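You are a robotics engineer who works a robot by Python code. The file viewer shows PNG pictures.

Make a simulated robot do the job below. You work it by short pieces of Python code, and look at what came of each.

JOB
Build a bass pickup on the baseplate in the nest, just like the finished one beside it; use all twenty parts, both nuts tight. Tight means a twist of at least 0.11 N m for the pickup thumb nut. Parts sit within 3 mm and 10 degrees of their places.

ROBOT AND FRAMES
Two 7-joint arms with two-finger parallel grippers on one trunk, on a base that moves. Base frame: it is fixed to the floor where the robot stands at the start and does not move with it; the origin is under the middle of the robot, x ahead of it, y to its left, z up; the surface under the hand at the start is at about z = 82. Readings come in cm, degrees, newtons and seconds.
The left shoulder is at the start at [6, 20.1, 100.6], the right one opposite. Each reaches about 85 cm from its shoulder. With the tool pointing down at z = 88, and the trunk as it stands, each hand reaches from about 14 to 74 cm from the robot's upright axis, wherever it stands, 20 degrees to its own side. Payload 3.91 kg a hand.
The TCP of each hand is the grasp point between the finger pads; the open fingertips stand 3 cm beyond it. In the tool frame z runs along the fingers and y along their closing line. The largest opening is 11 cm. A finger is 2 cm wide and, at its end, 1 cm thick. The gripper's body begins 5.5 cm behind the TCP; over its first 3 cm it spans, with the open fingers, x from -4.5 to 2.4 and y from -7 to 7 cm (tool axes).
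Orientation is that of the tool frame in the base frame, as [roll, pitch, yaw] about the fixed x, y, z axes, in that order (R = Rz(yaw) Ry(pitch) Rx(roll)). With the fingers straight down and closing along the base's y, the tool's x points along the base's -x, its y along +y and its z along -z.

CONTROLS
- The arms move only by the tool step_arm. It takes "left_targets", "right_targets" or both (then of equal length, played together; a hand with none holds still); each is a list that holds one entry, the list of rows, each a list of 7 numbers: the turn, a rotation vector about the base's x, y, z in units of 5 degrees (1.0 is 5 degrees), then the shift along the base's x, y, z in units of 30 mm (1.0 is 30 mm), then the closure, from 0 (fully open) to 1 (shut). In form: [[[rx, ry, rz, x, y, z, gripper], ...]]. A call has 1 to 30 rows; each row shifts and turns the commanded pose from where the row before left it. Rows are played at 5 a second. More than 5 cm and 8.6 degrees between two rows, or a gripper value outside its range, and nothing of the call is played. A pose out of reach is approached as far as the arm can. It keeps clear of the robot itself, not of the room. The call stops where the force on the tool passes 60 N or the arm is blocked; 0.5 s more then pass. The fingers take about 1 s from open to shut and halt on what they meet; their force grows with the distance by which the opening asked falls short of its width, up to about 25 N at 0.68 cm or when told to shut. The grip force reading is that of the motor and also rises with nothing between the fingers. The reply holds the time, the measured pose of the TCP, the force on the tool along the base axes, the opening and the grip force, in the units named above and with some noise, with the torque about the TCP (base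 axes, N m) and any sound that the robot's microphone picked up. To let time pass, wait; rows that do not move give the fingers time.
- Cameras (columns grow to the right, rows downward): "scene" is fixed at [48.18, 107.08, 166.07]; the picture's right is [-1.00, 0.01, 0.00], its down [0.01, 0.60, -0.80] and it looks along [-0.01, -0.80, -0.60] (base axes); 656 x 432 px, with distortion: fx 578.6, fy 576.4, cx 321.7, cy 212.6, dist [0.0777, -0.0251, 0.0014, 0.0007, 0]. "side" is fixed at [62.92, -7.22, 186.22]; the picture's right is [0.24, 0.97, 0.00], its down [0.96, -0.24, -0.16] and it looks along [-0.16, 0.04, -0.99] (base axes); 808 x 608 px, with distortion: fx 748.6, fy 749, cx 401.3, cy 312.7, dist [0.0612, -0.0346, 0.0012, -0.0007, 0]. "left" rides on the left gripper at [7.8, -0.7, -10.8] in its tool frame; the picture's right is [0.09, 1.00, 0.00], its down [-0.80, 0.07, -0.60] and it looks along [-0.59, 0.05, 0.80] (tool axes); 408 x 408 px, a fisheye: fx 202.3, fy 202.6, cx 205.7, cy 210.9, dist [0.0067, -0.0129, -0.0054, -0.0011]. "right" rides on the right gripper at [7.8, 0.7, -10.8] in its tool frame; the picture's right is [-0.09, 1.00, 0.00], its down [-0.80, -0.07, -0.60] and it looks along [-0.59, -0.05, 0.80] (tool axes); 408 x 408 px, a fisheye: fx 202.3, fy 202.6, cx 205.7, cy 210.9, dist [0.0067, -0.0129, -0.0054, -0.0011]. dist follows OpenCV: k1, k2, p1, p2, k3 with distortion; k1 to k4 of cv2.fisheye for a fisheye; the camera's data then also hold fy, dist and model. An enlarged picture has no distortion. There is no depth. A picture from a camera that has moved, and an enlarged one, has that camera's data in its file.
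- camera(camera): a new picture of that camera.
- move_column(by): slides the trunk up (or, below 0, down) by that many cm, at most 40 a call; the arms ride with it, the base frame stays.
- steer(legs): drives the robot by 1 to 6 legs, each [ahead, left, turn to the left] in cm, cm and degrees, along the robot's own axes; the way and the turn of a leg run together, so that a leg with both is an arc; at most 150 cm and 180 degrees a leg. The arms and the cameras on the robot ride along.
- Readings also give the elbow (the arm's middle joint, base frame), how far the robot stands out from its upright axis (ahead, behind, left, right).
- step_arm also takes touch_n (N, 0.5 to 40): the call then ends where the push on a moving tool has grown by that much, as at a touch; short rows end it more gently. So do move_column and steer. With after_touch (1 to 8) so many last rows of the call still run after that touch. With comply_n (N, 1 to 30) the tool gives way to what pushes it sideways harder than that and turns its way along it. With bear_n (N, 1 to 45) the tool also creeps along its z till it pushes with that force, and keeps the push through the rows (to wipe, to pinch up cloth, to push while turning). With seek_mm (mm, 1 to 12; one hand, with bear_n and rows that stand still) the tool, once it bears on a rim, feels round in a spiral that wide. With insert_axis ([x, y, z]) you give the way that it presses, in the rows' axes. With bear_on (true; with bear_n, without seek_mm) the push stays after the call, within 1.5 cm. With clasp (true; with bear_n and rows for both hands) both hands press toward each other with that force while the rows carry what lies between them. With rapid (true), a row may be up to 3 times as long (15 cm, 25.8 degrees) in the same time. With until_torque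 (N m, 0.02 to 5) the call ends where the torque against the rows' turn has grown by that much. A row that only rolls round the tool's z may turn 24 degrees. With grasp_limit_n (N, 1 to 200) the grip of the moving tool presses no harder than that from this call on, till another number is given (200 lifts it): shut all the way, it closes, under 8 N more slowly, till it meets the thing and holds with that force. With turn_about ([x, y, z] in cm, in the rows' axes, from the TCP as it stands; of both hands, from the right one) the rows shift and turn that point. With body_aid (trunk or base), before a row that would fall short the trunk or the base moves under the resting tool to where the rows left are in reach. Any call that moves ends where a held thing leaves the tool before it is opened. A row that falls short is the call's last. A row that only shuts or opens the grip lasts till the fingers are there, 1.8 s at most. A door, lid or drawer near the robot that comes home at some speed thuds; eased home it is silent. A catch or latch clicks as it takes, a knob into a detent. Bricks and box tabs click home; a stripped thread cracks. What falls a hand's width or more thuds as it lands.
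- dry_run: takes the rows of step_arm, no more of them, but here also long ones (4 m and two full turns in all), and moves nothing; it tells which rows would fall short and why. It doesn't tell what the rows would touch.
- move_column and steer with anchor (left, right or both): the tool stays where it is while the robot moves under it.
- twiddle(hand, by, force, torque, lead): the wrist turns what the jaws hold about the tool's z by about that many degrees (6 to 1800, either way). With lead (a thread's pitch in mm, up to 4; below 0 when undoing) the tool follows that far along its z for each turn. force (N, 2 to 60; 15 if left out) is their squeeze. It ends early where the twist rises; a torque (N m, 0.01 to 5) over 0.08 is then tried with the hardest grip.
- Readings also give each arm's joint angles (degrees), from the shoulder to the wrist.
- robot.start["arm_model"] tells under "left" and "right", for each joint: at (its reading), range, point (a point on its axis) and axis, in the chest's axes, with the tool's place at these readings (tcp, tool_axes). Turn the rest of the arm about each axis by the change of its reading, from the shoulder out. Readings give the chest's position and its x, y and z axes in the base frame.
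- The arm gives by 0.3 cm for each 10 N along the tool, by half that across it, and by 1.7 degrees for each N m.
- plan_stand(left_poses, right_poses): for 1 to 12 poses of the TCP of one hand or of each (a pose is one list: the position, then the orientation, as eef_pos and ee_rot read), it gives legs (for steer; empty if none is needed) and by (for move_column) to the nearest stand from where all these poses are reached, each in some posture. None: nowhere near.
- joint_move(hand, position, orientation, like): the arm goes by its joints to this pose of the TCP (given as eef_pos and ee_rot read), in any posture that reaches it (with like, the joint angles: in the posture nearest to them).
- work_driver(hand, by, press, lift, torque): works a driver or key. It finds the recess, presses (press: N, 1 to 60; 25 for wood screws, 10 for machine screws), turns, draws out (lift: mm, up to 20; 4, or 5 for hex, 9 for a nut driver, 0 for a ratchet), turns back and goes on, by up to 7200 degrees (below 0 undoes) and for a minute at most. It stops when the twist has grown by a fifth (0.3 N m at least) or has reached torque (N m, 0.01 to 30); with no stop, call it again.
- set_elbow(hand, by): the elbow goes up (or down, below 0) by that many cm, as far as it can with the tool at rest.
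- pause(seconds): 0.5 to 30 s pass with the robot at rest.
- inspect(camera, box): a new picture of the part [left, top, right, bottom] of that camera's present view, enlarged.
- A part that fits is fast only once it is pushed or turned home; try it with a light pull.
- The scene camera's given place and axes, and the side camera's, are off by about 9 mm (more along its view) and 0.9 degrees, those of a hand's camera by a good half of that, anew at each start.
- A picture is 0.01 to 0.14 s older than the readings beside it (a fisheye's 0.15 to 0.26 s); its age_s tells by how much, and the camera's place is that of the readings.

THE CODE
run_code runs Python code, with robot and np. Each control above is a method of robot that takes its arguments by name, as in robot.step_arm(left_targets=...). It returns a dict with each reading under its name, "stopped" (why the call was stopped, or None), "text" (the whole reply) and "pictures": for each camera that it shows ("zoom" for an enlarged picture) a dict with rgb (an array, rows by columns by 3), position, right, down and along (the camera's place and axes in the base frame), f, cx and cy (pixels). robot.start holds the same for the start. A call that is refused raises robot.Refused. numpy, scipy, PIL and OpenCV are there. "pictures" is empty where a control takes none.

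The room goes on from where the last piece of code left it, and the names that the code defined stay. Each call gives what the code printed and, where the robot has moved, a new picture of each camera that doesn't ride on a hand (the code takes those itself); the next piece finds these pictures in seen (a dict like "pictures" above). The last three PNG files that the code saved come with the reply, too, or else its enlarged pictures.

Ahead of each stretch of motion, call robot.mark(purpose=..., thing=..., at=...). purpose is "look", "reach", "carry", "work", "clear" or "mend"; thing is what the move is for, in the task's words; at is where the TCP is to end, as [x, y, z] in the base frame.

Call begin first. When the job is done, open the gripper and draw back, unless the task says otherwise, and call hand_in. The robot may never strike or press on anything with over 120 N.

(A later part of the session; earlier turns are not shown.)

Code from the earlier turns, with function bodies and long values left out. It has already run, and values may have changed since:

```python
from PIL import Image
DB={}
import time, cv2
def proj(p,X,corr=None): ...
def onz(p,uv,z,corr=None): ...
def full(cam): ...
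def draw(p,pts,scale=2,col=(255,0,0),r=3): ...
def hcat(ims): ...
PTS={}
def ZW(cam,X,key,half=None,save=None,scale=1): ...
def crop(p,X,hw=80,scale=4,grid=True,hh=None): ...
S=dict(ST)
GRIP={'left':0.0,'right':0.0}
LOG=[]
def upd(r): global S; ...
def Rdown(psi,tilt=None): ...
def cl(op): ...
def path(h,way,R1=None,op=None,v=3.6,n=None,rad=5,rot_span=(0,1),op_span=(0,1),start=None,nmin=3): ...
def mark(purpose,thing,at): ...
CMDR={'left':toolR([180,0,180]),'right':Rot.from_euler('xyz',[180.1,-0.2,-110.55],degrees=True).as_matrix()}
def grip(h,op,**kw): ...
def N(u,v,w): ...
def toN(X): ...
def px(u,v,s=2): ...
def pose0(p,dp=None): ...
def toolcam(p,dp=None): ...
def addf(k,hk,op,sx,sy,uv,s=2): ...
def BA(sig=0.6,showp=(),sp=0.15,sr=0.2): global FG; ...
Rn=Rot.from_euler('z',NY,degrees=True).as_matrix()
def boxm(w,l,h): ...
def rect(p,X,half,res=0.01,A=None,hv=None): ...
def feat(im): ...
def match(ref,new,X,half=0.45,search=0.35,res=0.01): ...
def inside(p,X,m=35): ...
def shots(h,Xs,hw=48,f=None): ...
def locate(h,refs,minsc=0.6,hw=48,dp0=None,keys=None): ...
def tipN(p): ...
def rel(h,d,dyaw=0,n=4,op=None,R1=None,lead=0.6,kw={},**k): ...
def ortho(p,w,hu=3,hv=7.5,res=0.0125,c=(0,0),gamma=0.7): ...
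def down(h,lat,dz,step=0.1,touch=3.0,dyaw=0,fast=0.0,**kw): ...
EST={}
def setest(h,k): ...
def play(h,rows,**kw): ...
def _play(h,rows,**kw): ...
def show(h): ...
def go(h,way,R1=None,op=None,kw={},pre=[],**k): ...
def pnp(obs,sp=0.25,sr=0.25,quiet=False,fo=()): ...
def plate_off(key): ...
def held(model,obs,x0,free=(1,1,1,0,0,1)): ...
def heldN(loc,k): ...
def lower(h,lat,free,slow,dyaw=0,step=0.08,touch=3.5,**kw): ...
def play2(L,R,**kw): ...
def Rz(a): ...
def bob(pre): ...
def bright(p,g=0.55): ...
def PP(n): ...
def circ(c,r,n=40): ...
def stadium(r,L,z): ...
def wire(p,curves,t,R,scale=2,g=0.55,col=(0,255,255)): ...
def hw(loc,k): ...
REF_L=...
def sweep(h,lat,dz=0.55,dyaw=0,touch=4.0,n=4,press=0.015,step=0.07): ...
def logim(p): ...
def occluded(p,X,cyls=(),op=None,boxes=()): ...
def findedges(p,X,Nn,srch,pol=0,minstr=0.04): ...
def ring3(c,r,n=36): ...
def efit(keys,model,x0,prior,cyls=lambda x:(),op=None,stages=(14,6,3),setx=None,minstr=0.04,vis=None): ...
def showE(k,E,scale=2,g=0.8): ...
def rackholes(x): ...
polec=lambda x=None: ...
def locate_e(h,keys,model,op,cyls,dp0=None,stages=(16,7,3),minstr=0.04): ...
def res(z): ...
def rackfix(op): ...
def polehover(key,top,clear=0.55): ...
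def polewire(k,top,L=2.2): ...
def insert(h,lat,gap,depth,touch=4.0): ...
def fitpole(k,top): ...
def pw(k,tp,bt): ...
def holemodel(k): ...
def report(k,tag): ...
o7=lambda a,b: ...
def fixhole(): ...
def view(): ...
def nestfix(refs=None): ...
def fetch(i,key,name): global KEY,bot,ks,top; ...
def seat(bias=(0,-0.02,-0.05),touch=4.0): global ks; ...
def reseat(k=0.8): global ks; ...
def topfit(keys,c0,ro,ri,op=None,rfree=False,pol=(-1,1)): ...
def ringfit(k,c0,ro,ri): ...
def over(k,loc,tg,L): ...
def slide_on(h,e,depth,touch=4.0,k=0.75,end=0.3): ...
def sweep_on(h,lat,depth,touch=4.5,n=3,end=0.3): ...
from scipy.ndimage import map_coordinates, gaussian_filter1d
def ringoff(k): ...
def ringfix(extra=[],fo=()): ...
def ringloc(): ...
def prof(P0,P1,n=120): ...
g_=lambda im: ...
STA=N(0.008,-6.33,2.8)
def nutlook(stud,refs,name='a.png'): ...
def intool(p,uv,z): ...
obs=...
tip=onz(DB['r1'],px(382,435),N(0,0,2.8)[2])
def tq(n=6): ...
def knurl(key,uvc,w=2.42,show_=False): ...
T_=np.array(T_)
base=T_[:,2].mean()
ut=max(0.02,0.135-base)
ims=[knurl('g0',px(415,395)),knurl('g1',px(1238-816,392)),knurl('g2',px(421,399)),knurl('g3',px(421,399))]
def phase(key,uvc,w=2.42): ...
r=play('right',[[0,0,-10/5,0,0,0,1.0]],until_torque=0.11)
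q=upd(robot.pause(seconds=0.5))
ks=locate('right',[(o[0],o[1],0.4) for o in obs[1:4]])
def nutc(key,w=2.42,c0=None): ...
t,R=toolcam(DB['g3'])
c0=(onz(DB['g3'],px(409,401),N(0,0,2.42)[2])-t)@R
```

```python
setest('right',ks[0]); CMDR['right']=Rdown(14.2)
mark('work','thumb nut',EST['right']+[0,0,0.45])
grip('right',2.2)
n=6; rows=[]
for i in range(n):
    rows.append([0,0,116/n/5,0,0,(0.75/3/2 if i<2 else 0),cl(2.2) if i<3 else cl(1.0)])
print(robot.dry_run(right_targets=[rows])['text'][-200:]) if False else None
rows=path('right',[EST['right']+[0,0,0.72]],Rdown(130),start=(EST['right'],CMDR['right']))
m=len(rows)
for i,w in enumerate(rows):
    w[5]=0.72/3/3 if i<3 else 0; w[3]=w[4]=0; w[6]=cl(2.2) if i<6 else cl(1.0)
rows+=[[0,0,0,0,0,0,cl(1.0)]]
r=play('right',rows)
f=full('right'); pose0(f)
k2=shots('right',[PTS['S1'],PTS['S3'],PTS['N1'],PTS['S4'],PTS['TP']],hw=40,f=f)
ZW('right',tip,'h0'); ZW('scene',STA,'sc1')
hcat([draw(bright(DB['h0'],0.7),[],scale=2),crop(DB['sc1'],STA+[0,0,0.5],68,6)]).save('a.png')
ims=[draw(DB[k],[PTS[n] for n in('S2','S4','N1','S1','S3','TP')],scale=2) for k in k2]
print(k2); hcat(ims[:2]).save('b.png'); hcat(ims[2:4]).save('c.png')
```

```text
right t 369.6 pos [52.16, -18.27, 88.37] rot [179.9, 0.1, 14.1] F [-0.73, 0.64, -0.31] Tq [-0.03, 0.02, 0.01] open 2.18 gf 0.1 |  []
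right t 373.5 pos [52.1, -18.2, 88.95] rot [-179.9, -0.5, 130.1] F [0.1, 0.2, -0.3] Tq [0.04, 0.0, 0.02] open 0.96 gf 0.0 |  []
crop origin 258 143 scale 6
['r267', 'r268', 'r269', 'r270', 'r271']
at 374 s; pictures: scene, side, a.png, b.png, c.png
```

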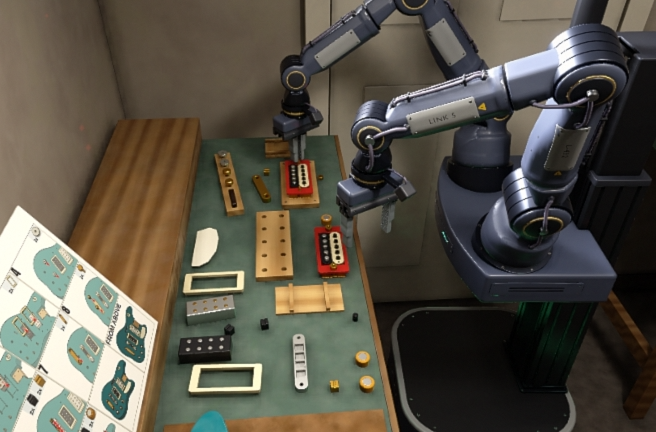

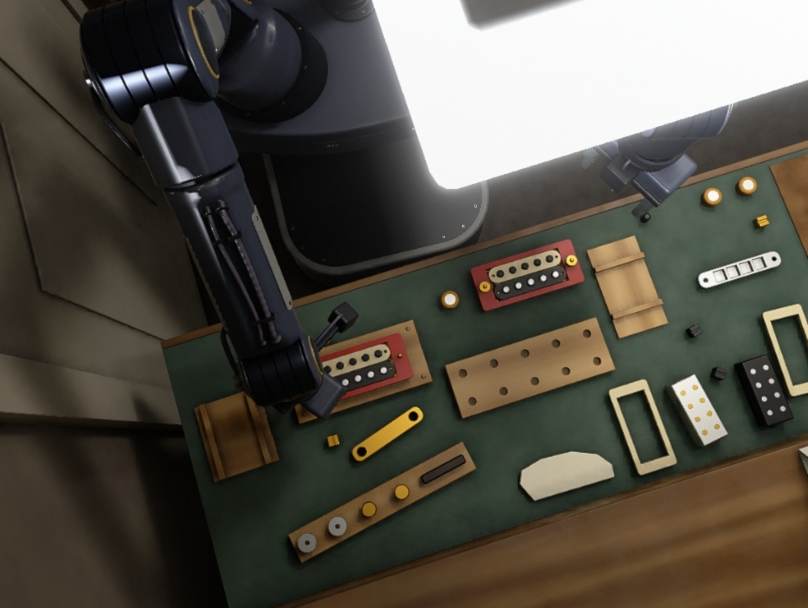

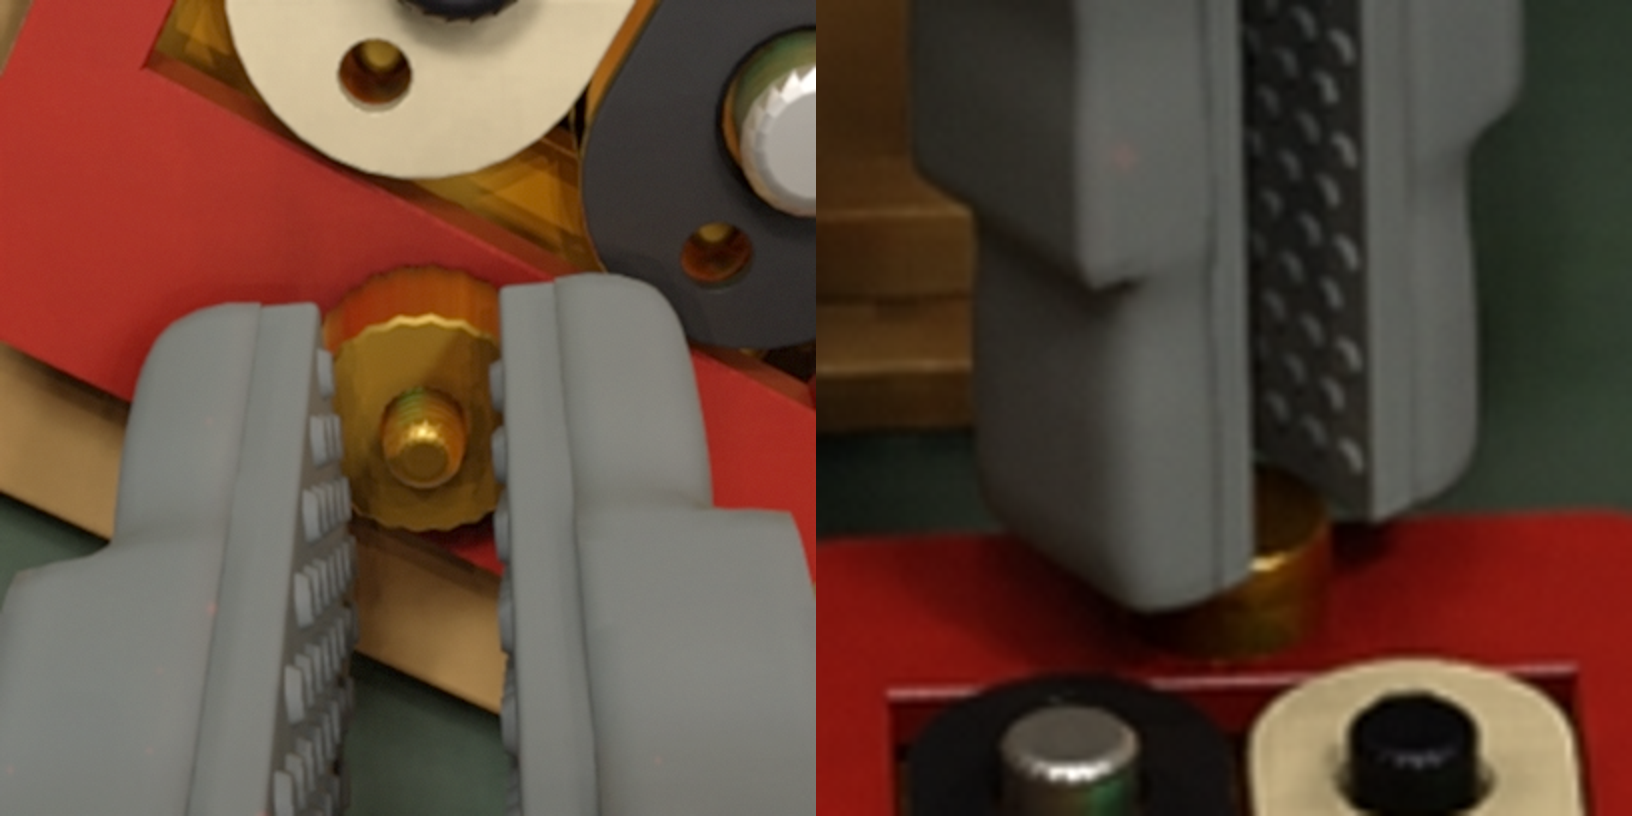

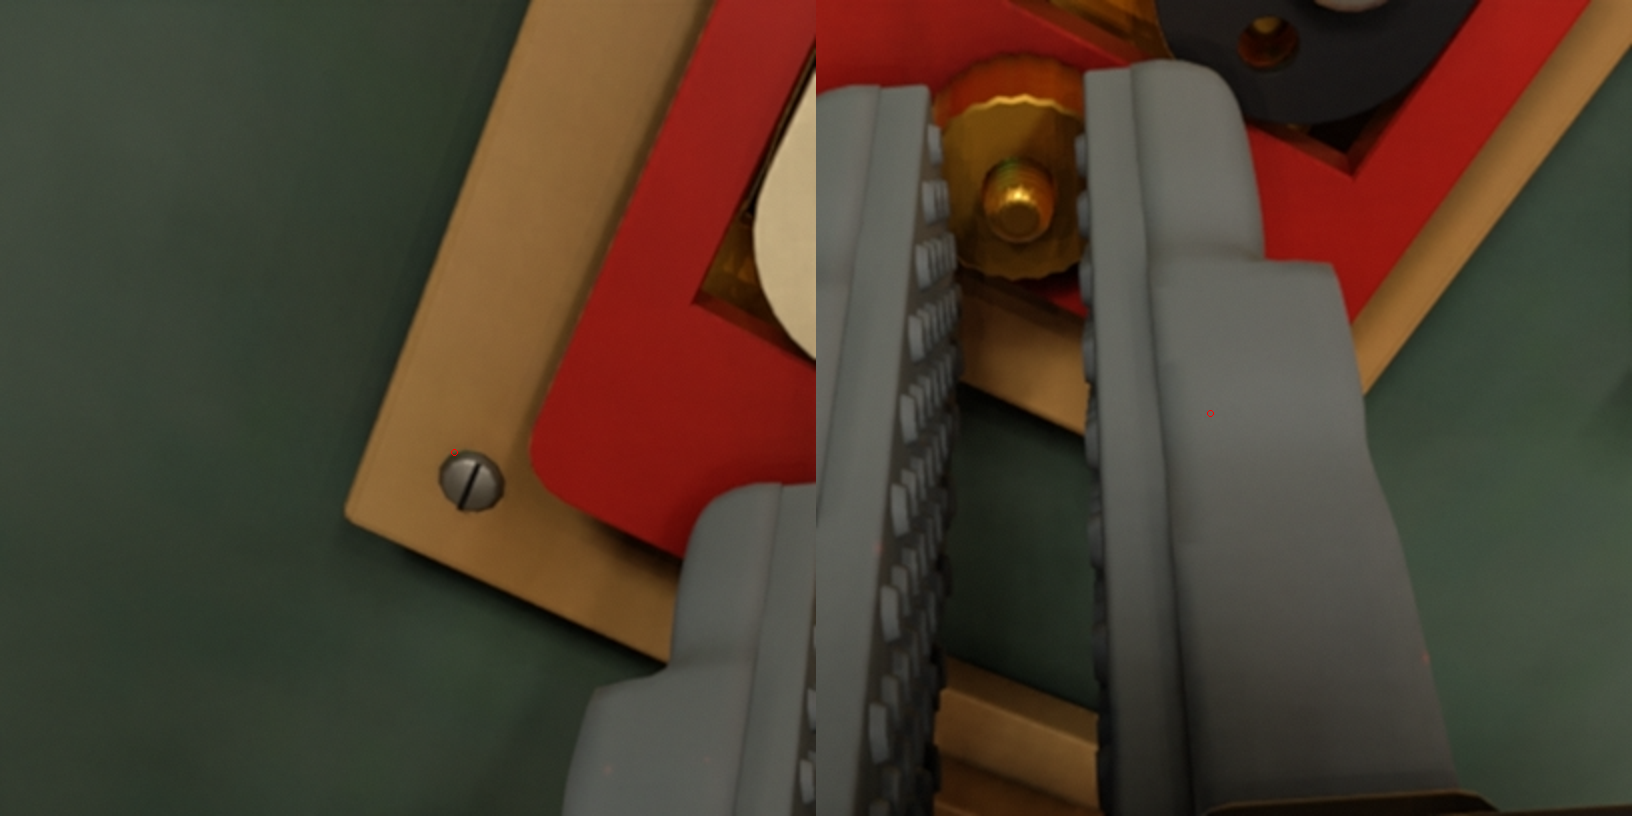

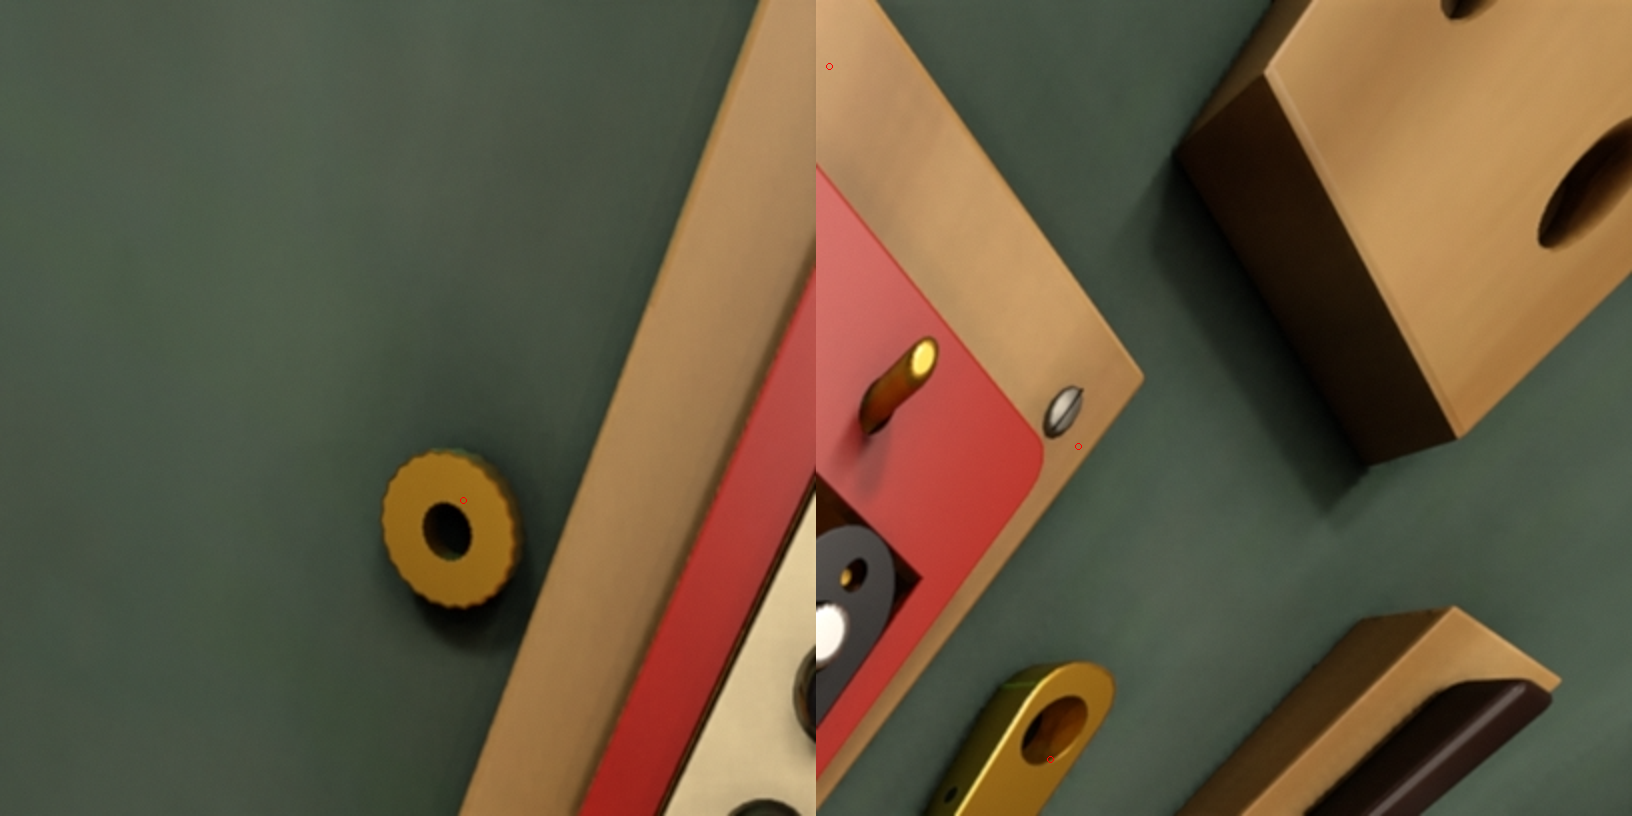

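```python
obs=[(PTS['S1'],'r267',px(471,481)),(PTS['N1'],'r269',px(447,531)),(PTS['S4'],'r270',px(1063-816,411)),(PTS['TP'],'r270',px(1054-816,730))]
pnp(obs,sr=1.5); print(tipN(DB['h0']))
t,R=toolcam(DB['h0']); X=onz(DB['h0'],px(425,425),N(0,0,2.42)[2]); print(toN(X),(X-t)@R, phase('h0',px(425,425)))
X=onz(DB['h0'],px(425,457),N(0,0,2.8)[2]); print(toN(X),(X-t)@R)
```

```text
pnp n 4 err [0.3 0.6 0.4 0.6] dp [-0.18  0.08 -3.08] [0.25 0.33 0.07]
(array([ 0.05847169, -6.3246464 ,  2.67082883]), array([-1.79783619e+02,  4.05455702e-03,  1.27008022e+02]))
[ 0.06528075 -6.33995504  2.42      ] [-1.65195838e-02 -1.74239416e-03  3.25083837e+00] [np.float64(12.0), np.float64(13.8)]
[ 0.07953739 -6.35869566  2.8       ] [-4.00348547e-02 -1.51656597e-03  2.87083647e+00]
at 374 s; pictures: none, as the robot has not moved
```

```python
setest('right','h0'); g=GRIP['right']
r=play('right',[[0,0,0,0,0,-0.1/3,g]]*5,touch_n=3)
rows=[[0,0,0,0,0,0,g]]*4+[[0,0,-2.5/5,0,0,0,g]]*5
r=play('right',rows,bear_n=40,until_torque=0.16); print(r['text'][r['text'].find('right_eef_pos'):])
q=upd(robot.pause(seconds=0.5)); print(q['right_ft_torque'],q['right_ee_rot'],q['right_mean force'])
REF_H=[(o[0],o[1],0.45) for o in obs[:3]]+[(PTS['TP'],'r270',0.7)]
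ZW('right',tip,'h1'); ks=locate('right',REF_H); print(tipN(DB[ks[0]]))
ZW('scene',STA,'sc1')
hcat([draw(bright(DB['h1'],0.7),[],scale=2),crop(DB['sc1'],STA+[0,0,0.5],68,6)]).save('a.png')
```

```text
right t 374.9 pos [52.08, -18.25, 88.85] rot [-179.8, -0.5, 130.0] F [-0.2, 0.3, 0.3] Tq [-0.03, 0.02, -0.03] open 0.96 gf 0.1 | stopped in row 4 (right hand): the force on the tool changed by as much as  []
right t 377.8 pos [52.15, -18.34, 88.76] rot [179.4, 0.0, 117.8] F [-2.5, -1.3, 38.2] Tq [-0.11, 0.2, 0.05] open 1.0 gf 1.7 |  []
right_eef_pos: [52.15, -18.34, 88.76]
right_ee_rot: [179.4, 0.0, 117.8]
right_contact_force: [-2.5, -1.3, 38.2]
right_ft_torque: [-0.11, 0.2, 0.05]
right_opening: 1.0
right_grip_force: 1.7
right_joint angles: [-24.5, 42.4, -28.8, 87.7, -0.8, 54.0, 65.0]
right_elbow: [26.56, -20.02, 127.31]
right joints allow a turn about the tool's z of: [150.0, -270.0]
trunk travel left (down, up): [-45.1, 13.9]
robot x, y, heading: [0.06, -0.29, -0.2]
stands out: [58.2, 28.7, 38.3, 29.3]
chest position: [-0.06, 0.09, 100.73]
chest axes: [[1.0, -0.0001, 0.0007], [0.0001, 1.0, -0.0009], [-0.0007, 0.0009, 1.0]]
[-0.13, 0.2, 0.07] [179.4, 0.0, 117.7] [-3.12, -1.76, 38.92]
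pnp n 4 err [0.2 0.2 0.  0.2] dp [-0.03  0.07 -0.05] [-0.06  0.22  0.  ]
scores [0.97, 0.97, 0.97, 0.92]
(array([ 0.15126567, -6.30821605,  2.45049111]), array([1.79576079e+02, 1.30771158e-01, 1.17669376e+02]))
crop origin 258 143 scale 6
at 378 s; pictures: scene, side, a.png
```

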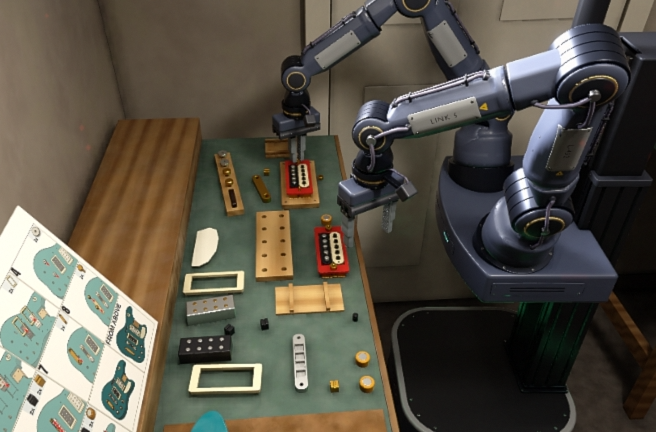

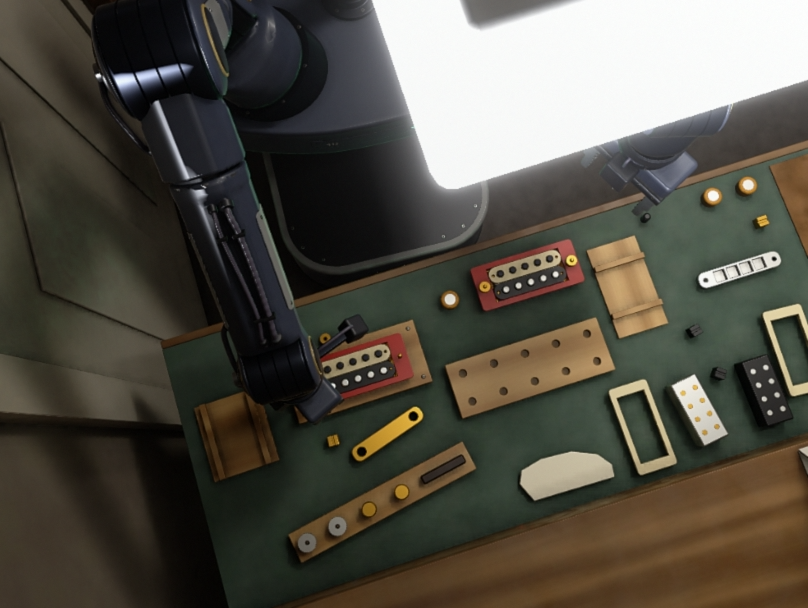

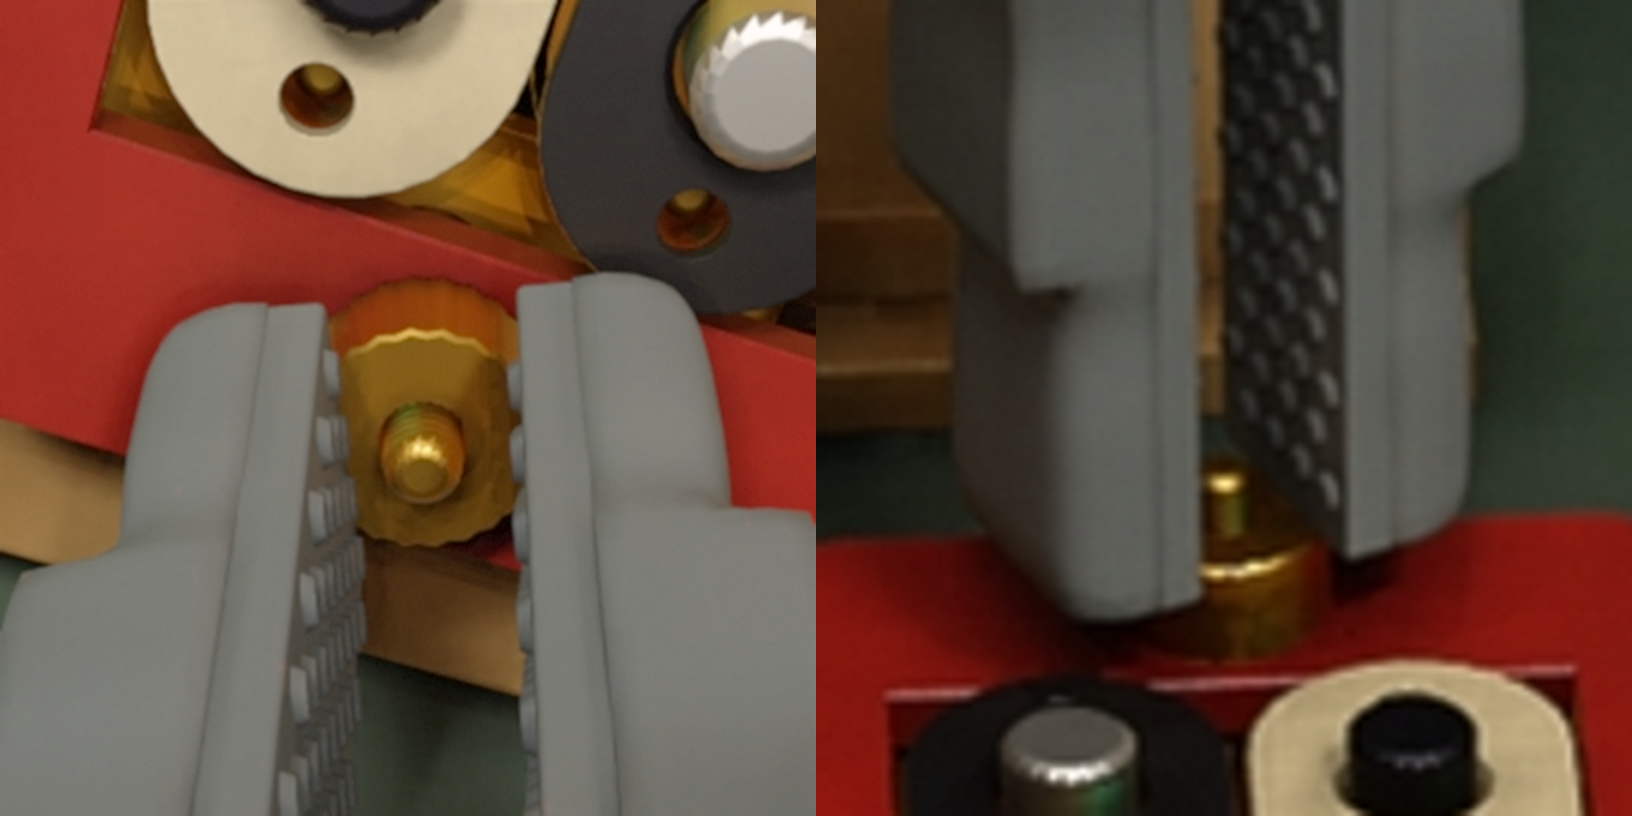

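```python
t,R=toolcam(DB['h1']); X=onz(DB['h1'],px(423,439),N(0,0,2.44)[2]); print(toN(X),(X-t)@R, phase('h1',px(423,439),2.44))
ims=[knurl('g4',px(420,380)),knurl('h0',px(425,425)),knurl('h1',px(423,439),2.44)]
Image.fromarray(np.vstack(ims)).resize((720*2,len(ims)*60*4),Image.BICUBIC).save('a.png')
F_=np.array(q['right_mean force']); T_=np.array([-0.12,0.2,0.06])
# point of action on the fingertip plane
z=-0.03; y=(T_[0]+z*F_[1])/F_[2]; x=(z*F_[0]-T_[1])/F_[2]; print('point of action (cm)',x*100,y*100,'tool',np.array([x,y,z])*100@R, 'moment about it',T_[2]-(x*F_[1]-y*F_[0]))
print([ (l['time'],l['right_ft_torque'][2]) for l in LOG[-60:] if 'right_ft_torque' in l])
```

```text
[ 0.05919279 -6.32218794  2.44      ] [ 0.02451816 -0.08992273  3.00977013] [np.float64(13.2), np.float64(12.9)]
point of action (cm) -0.2733812949640288 -0.1726618705035971 tool [-0.01911964 -0.34448454  2.99758474] moment about it 0.06057553956834532
[(186.4, 0.04), (190.1, 0.01), (191.4, 0.01), (195.3, -0.03), (197.9, 0.03), (199.3, 0.01), (204.0, -0.03), (205.5, 0.01), (207.0, -0.01), (209.5, -0.02), (210.7, 0.01), (212.8, 0.02), (216.8, -0.02), (217.6, 0.05), (220.5, 0.03), (222.4, -0.01), (224.2, 0.04), (225.0, 0.0), (225.8, 0.01), (229.1, 0.01), (229.8, 0.02), (232.1, 0.02), (233.8, 0.02), (236.7, -0.01), (237.7, 0.02), (242.8, -0.02), (243.6, -0.01), (244.0, 0.0), (245.7, -0.03), (248.5, 0.0), (249.3, 0.01), (254.2, 0.0), (255.7, 0.01), (256.8, 0.01), (257.3, -0.02), (260.8, -0.01), (278.2, 0.05), (278.5, -0.02), (353.5, 0.01), (354.3, 0.0), (355.6, -0.01), (359.1, 0.09), (359.6, 0.04), (360.1, 0.06), (360.6, 0.04), (361.1, 0.0), (361.6, 0.01), (362.1, 0.03), (362.6, 0.03), (363.1, 0.0), (364.6, 0.08), (365.1, 0.06), (367.1, 0.05), (367.7, 0.06), (368.2, 0.06), (369.6, 0.01), (373.5, 0.02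), (374.9, -0.03), (377.8, 0.05), (378.3, 0.07)]
at 378 s; pictures: a.png
```

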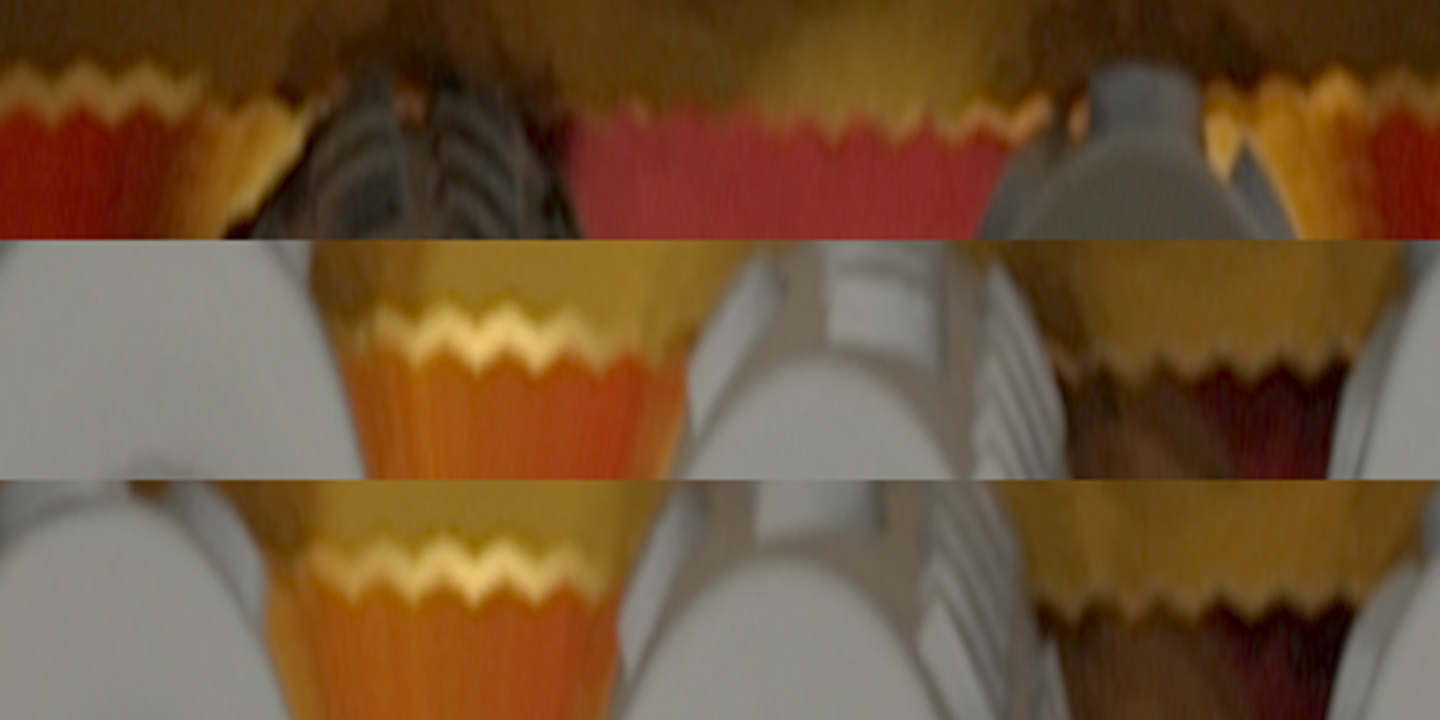

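```python
g=GRIP['right']; lat=R@[0.0,-0.07,0]
rows=[[0,0,-3/5,lat[0]/9,lat[1]/9,0,g]]*3+[[0,0,-3/5,0,0,0,g]]*8
r=play('right',rows,bear_n=45,until_torque=0.11); print(r['stopped'])
q=upd(robot.pause(seconds=0.5)); print(q['right_ft_torque'],q['right_ee_rot'],q['right_mean force'])
ZW('right',tip,'h2'); ks=locate('right',REF_H); print(tipN(DB[ks[0]]))
ZW('scene',STA,'sc1')
hcat([draw(bright(DB['h2'],0.7),[],scale=2),crop(DB['sc1'],STA+[0,0,0.5],68,6)]).save('a.png')
```

```text
right t 381.7 pos [52.2, -18.38, 88.76] rot [179.0, -0.4, 85.0] F [-0.9, -3.5, 43.2] Tq [-0.06, 0.21, 0.14] open 0.99 gf 1.3 |  []
None
[-0.09, 0.19, 0.05] [179.0, -0.4, 84.9] [-0.09, -3.63, 42.85]
pnp n 2 err [0. 0.] dp [ 0.02  0.02 -0.04] [-0.06  0.08  0.01]
scores [0.09, 0.96, None, 0.82]
(array([ 0.17803195, -6.38083232,  2.4123148 ]), array([ 1.78995764e+02, -1.54585224e-01,  8.49334154e+01]))
crop origin 258 143 scale 6
at 382 s; pictures: scene, side, a.png
```

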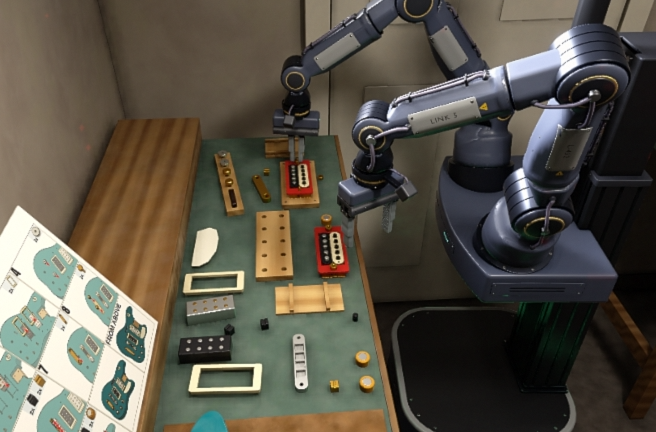

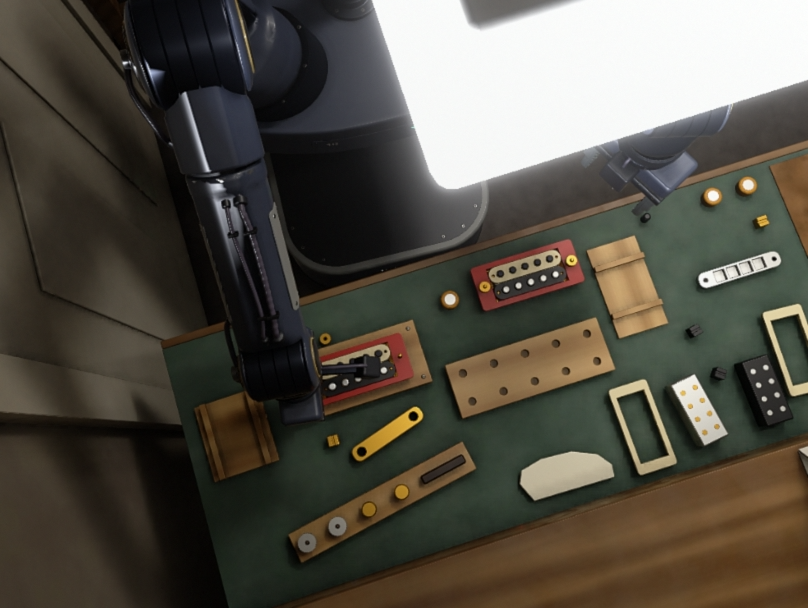

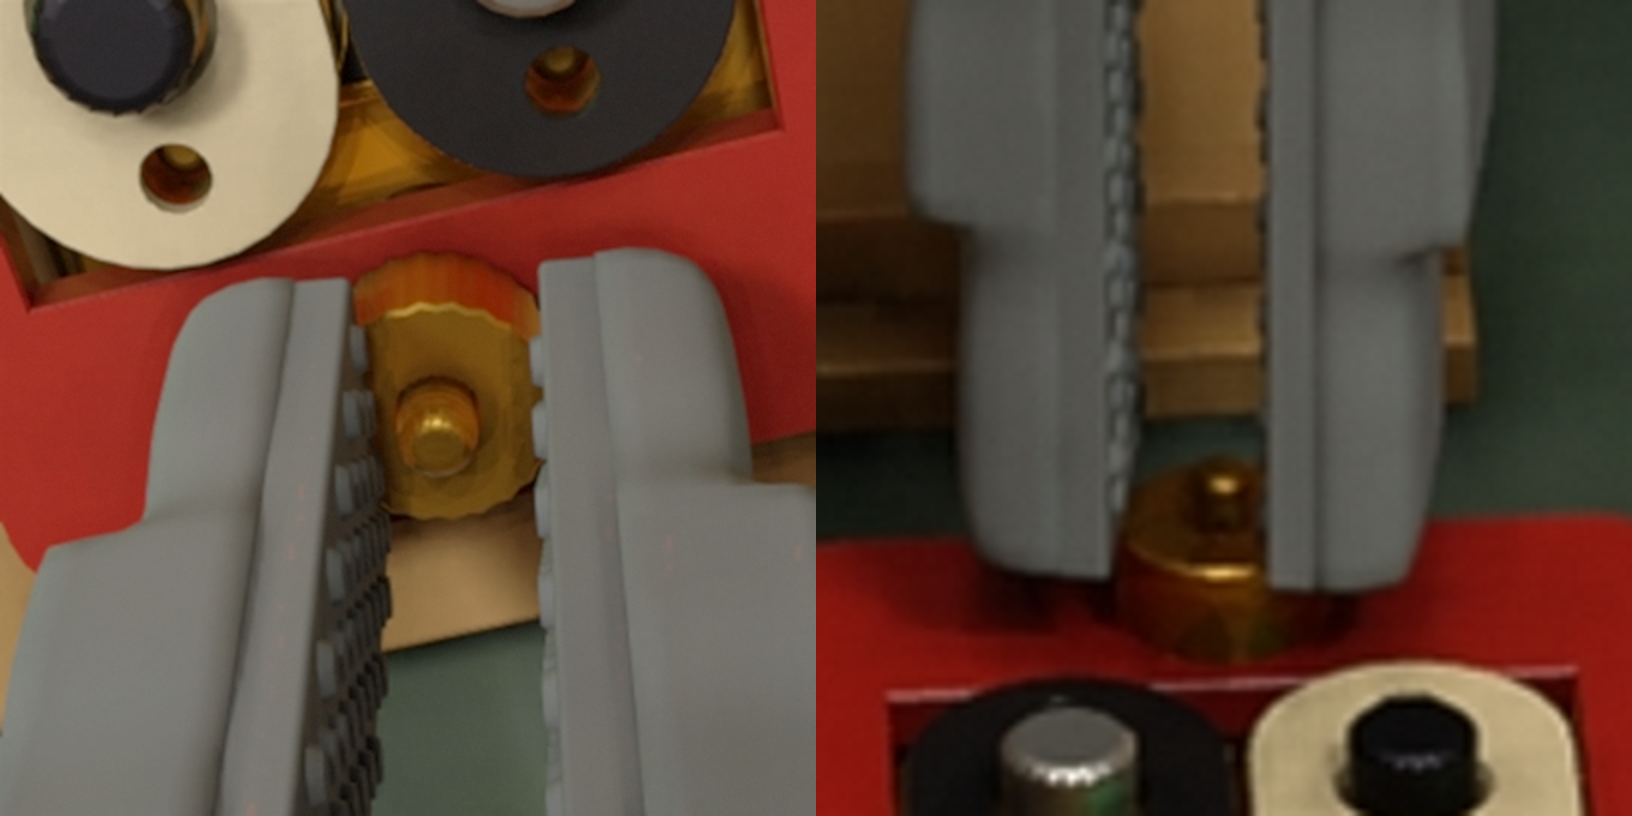

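```python
t,R=toolcam(DB['h2']); X=onz(DB['h2'],px(438,414),N(0,0,2.44)[2]); print(toN(X),(X-t)@R, phase('h2',px(438,414),2.44))
ims=[knurl('h1',px(423,439),2.44),knurl('h2',px(438,414),2.44)]
Image.fromarray(np.vstack(ims)).resize((720*2,len(ims)*60*4),Image.BICUBIC).save('a.png')
for F_,T_ in ((np.array([-0.09,-3.63,42.85]),np.array([-0.075,0.2,0.14])),):
    z=-0.03; y=(T_[0]+z*F_[1])/F_[2]; x=(z*F_[0]-T_[1])/F_[2]; print('point of action tool',np.array([x,y,z])*100@R)
    c=(X-t)/100; print('twist about the stud',T_[2]-(c[0]*F_[1]-c[1]*F_[0]))
```

```text
[ 0.04279949 -6.30889272  2.44      ] [ 0.05033239 -0.1441921   2.96991872] [np.float64(10.8), np.float64(13.1)]
point of action tool [ 0.03004656 -0.51814017  2.99147037]
twist about the stud 0.1367966028259944
at 382 s; pictures: a.png
```

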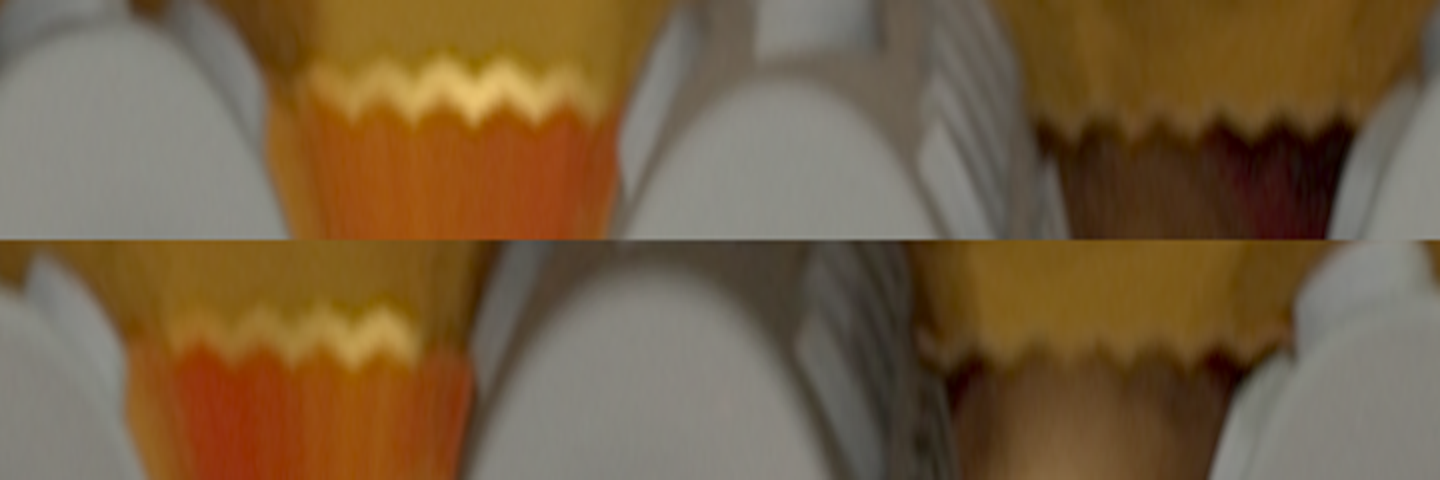

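```python
T_=[]
for i in range(3):
    q=upd(robot.pause(seconds=0.5)); T_.append(q['right_ft_torque'][2])
print(T_,q['right_mean force']); base=np.mean(T_+[0.05])
g=GRIP['right']; lat=Rn@[-0.16,0.03,0]
rows=[[0,0,-3/5,lat[0]/9,lat[1]/9,-0.06/3,g]]*3+[[0,0,-3/5,0,0,0,g]]*6
ut=float(0.145-base); print('until',ut)
r=play('right',rows,until_torque=ut); print(r['stopped'])
q=upd(robot.pause(seconds=0.5)); print(q['right_ft_torque'],q['right_ee_rot'],q['right_mean force'])
ZW('right',tip,'h3'); ks=locate('right',REF_H+[(PTS['S3'],'r246',0.4)]); print(tipN(DB[ks[0]]))
ZW('scene',STA,'sc1')
hcat([draw(bright(DB['h3'],0.7),[],scale=2),crop(DB['sc1'],STA+[0,0,0.5],68,6)]).save('a.png')
```

```text
[0.03, 0.06, 0.03] [-0.31, -3.42, 43.42]
until 0.1025
right t 385.5 pos [52.31, -18.39, 88.76] rot [179.1, 0.0, 75.5] F [-2.9, 0.3, 4.2] Tq [0.03, 0.09, 0.07] open 0.99 gf 1.5 | stopped in row 5 (right hand): the torque grew by the amount asked; the com []
stopped in row 5 (right hand): the torque grew by the amount asked; the commanded pose is now the measured one
[0.05, 0.07, 0.04] [179.0, -0.1, 75.4] [-2.05, 0.56, 3.12]
pnp n 2 err [0.1 0.1] dp [ 0.05 -0.   -0.11] [0.02 0.18 0.01]
scores [0.1, 0.93, None, 0.8, 0.52]
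(array([ 0.27865378, -6.43304454,  2.45451258]), array([1.79234414e+02, 9.52163160e-02, 7.54638526e+01]))
crop origin 258 143 scale 6
at 386 s; pictures: scene, side, a.png
```

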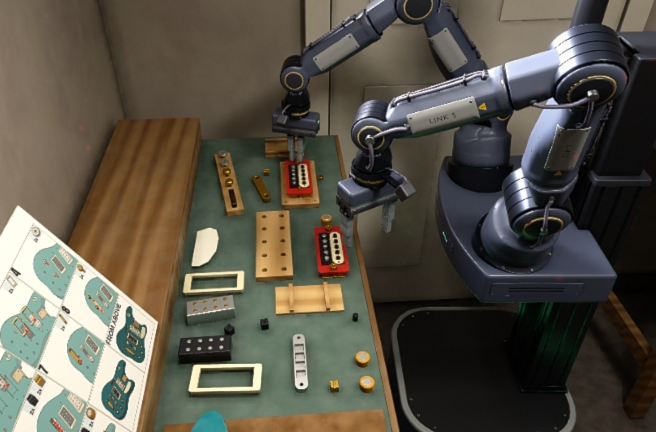

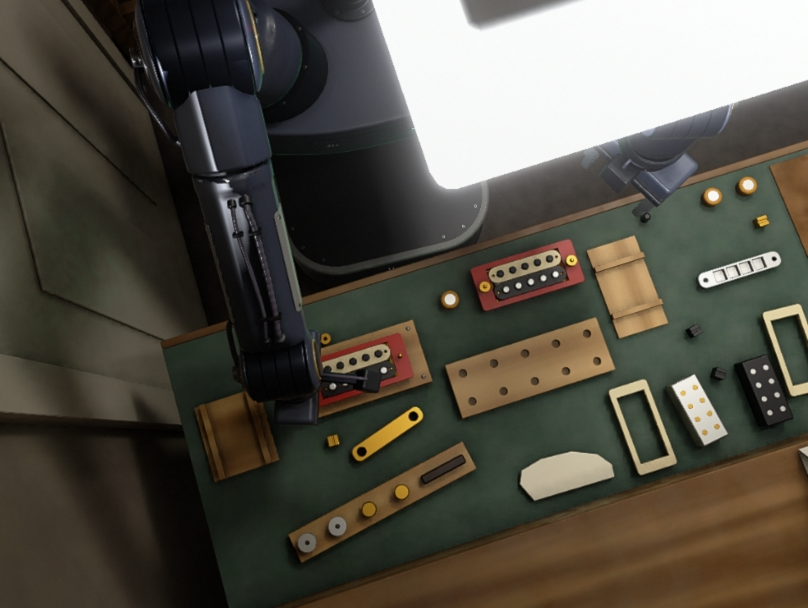

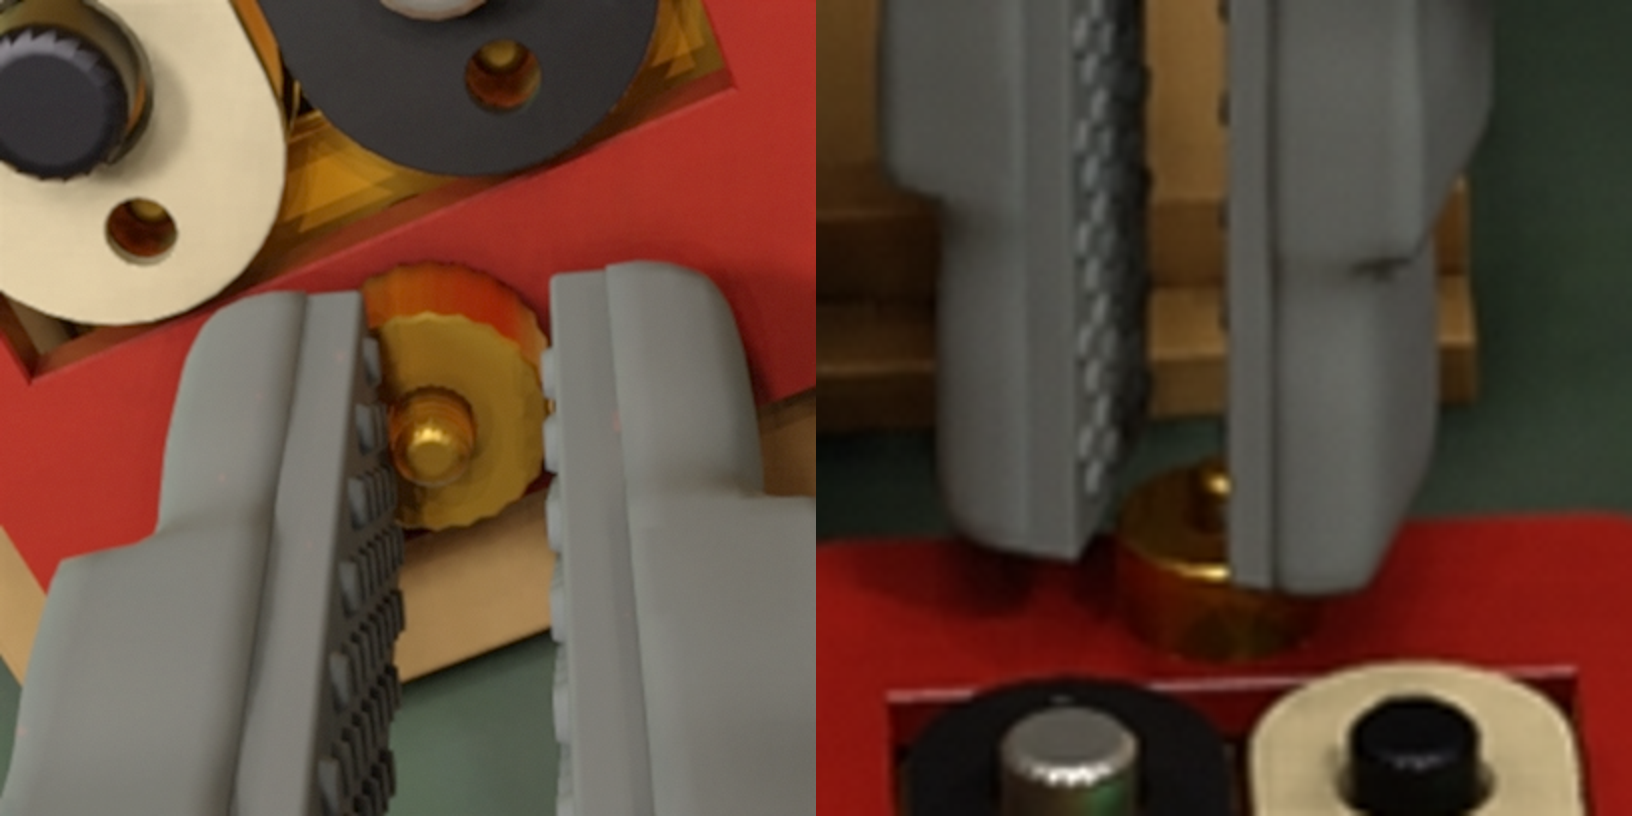

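```python
t,R=toolcam(DB['h3']); X=onz(DB['h3'],px(432,424),N(0,0,2.44)[2]); print(toN(X),(X-t)@R, phase('h3',px(432,424),2.44))
ims=[knurl('h1',px(423,439),2.44),knurl('h2',px(438,414),2.44),knurl('h3',px(432,424),2.44)]
Image.fromarray(np.vstack(ims)).resize((720*2,len(ims)*60*4),Image.BICUBIC).save('a.png')
print([k for k in r if 'sound' in k], [l.get('sound') for l in LOG if l.get('sound')], [l['text'][l['text'].find('sound'):][:80] for l in LOG if 'sound' in l.get('text','')])
ZW('side',PTS['N1'],'sN1'); o=ortho(DB['sN1'],-0.55,hu=2,hv=2.5,res=0.005,c=(-5.3,-2.86)); o.save('b.png')
o2=ortho(DB['sN1'],0,hu=2,hv=2.5,res=0.005,c=(-5.3,-2.86)); hcat([o,o2]).save('b.png')
```

```text
[ 0.05324556 -6.29558253  2.44      ] [ 0.05963417 -0.25736859  3.01097562] [np.float64(9.5), np.float64(12.9)]
[] [] []
at 386 s; pictures: a.png
```

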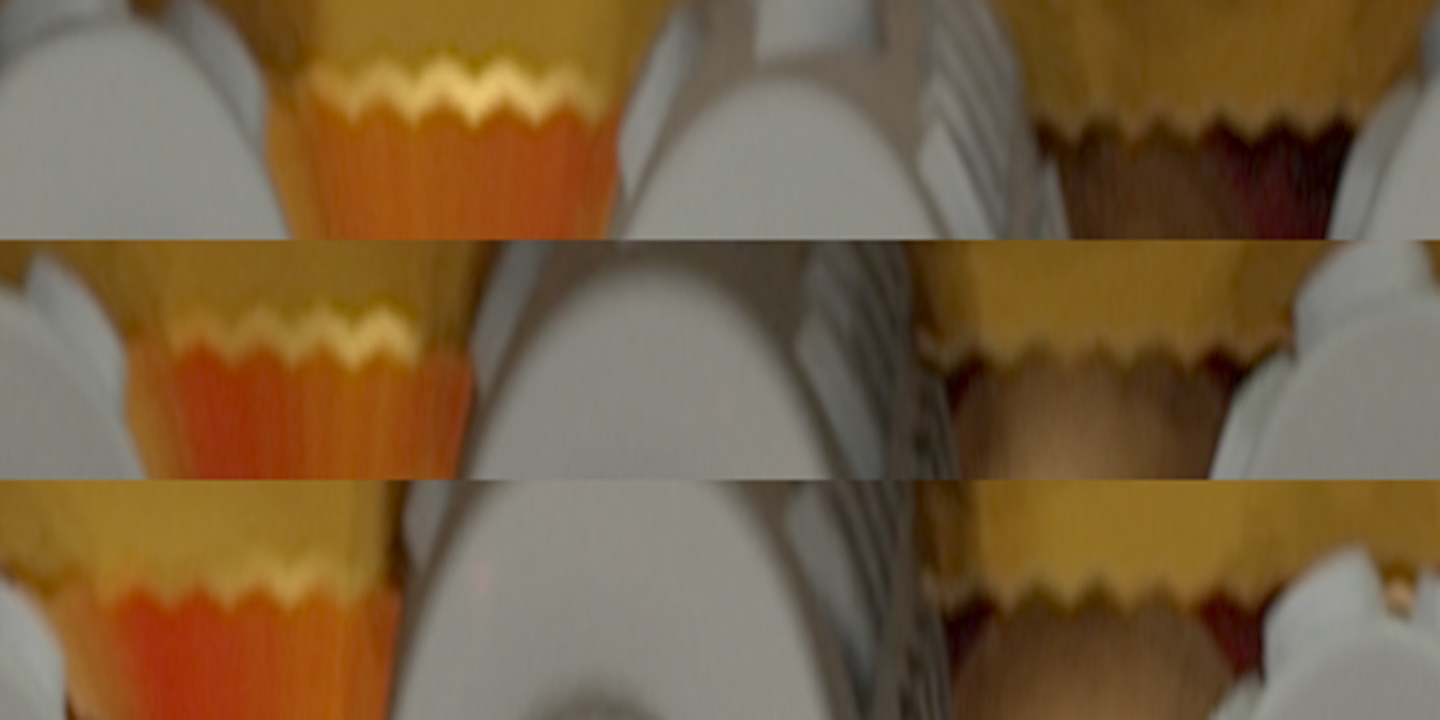

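```python
o=ortho(DB['sideY'],-0.52,hu=2,hv=2,res=0.005,c=(-5.3,-2.86)); o2=ortho(DB['sideY'],0,hu=2,hv=2,res=0.005,c=(-5.3,-2.86)); hcat([o,o2]).save('b.png'); print(o.size)
print(S['right_joint angles'])
print([(toN(a).round(2),b,c) for a,b,c in REF_L])
```

```text
(801, 801)
[-31.6, 45.2, -40.0, 88.2, 8.6, 53.9, 100.5]
[(array([-3.48, -8.48,  0.1 ]), 'L3_e', 0.45), (array([-3.48,  8.48,  0.1 ]), 'L3_f', 0.45), (array([-5.67, -2.86, -0.57]), 'L3_e', 0.5), (array([-2.61, 11.64, -0.15]), 'L3_f', 0.35), (array([-4.27, -9.27,  0.  ]), 'L3_e', 0.4), (array([-4.27,  9.27,  0.  ]), 'L3_f', 0.4)]
at 386 s; pictures: b.png
```

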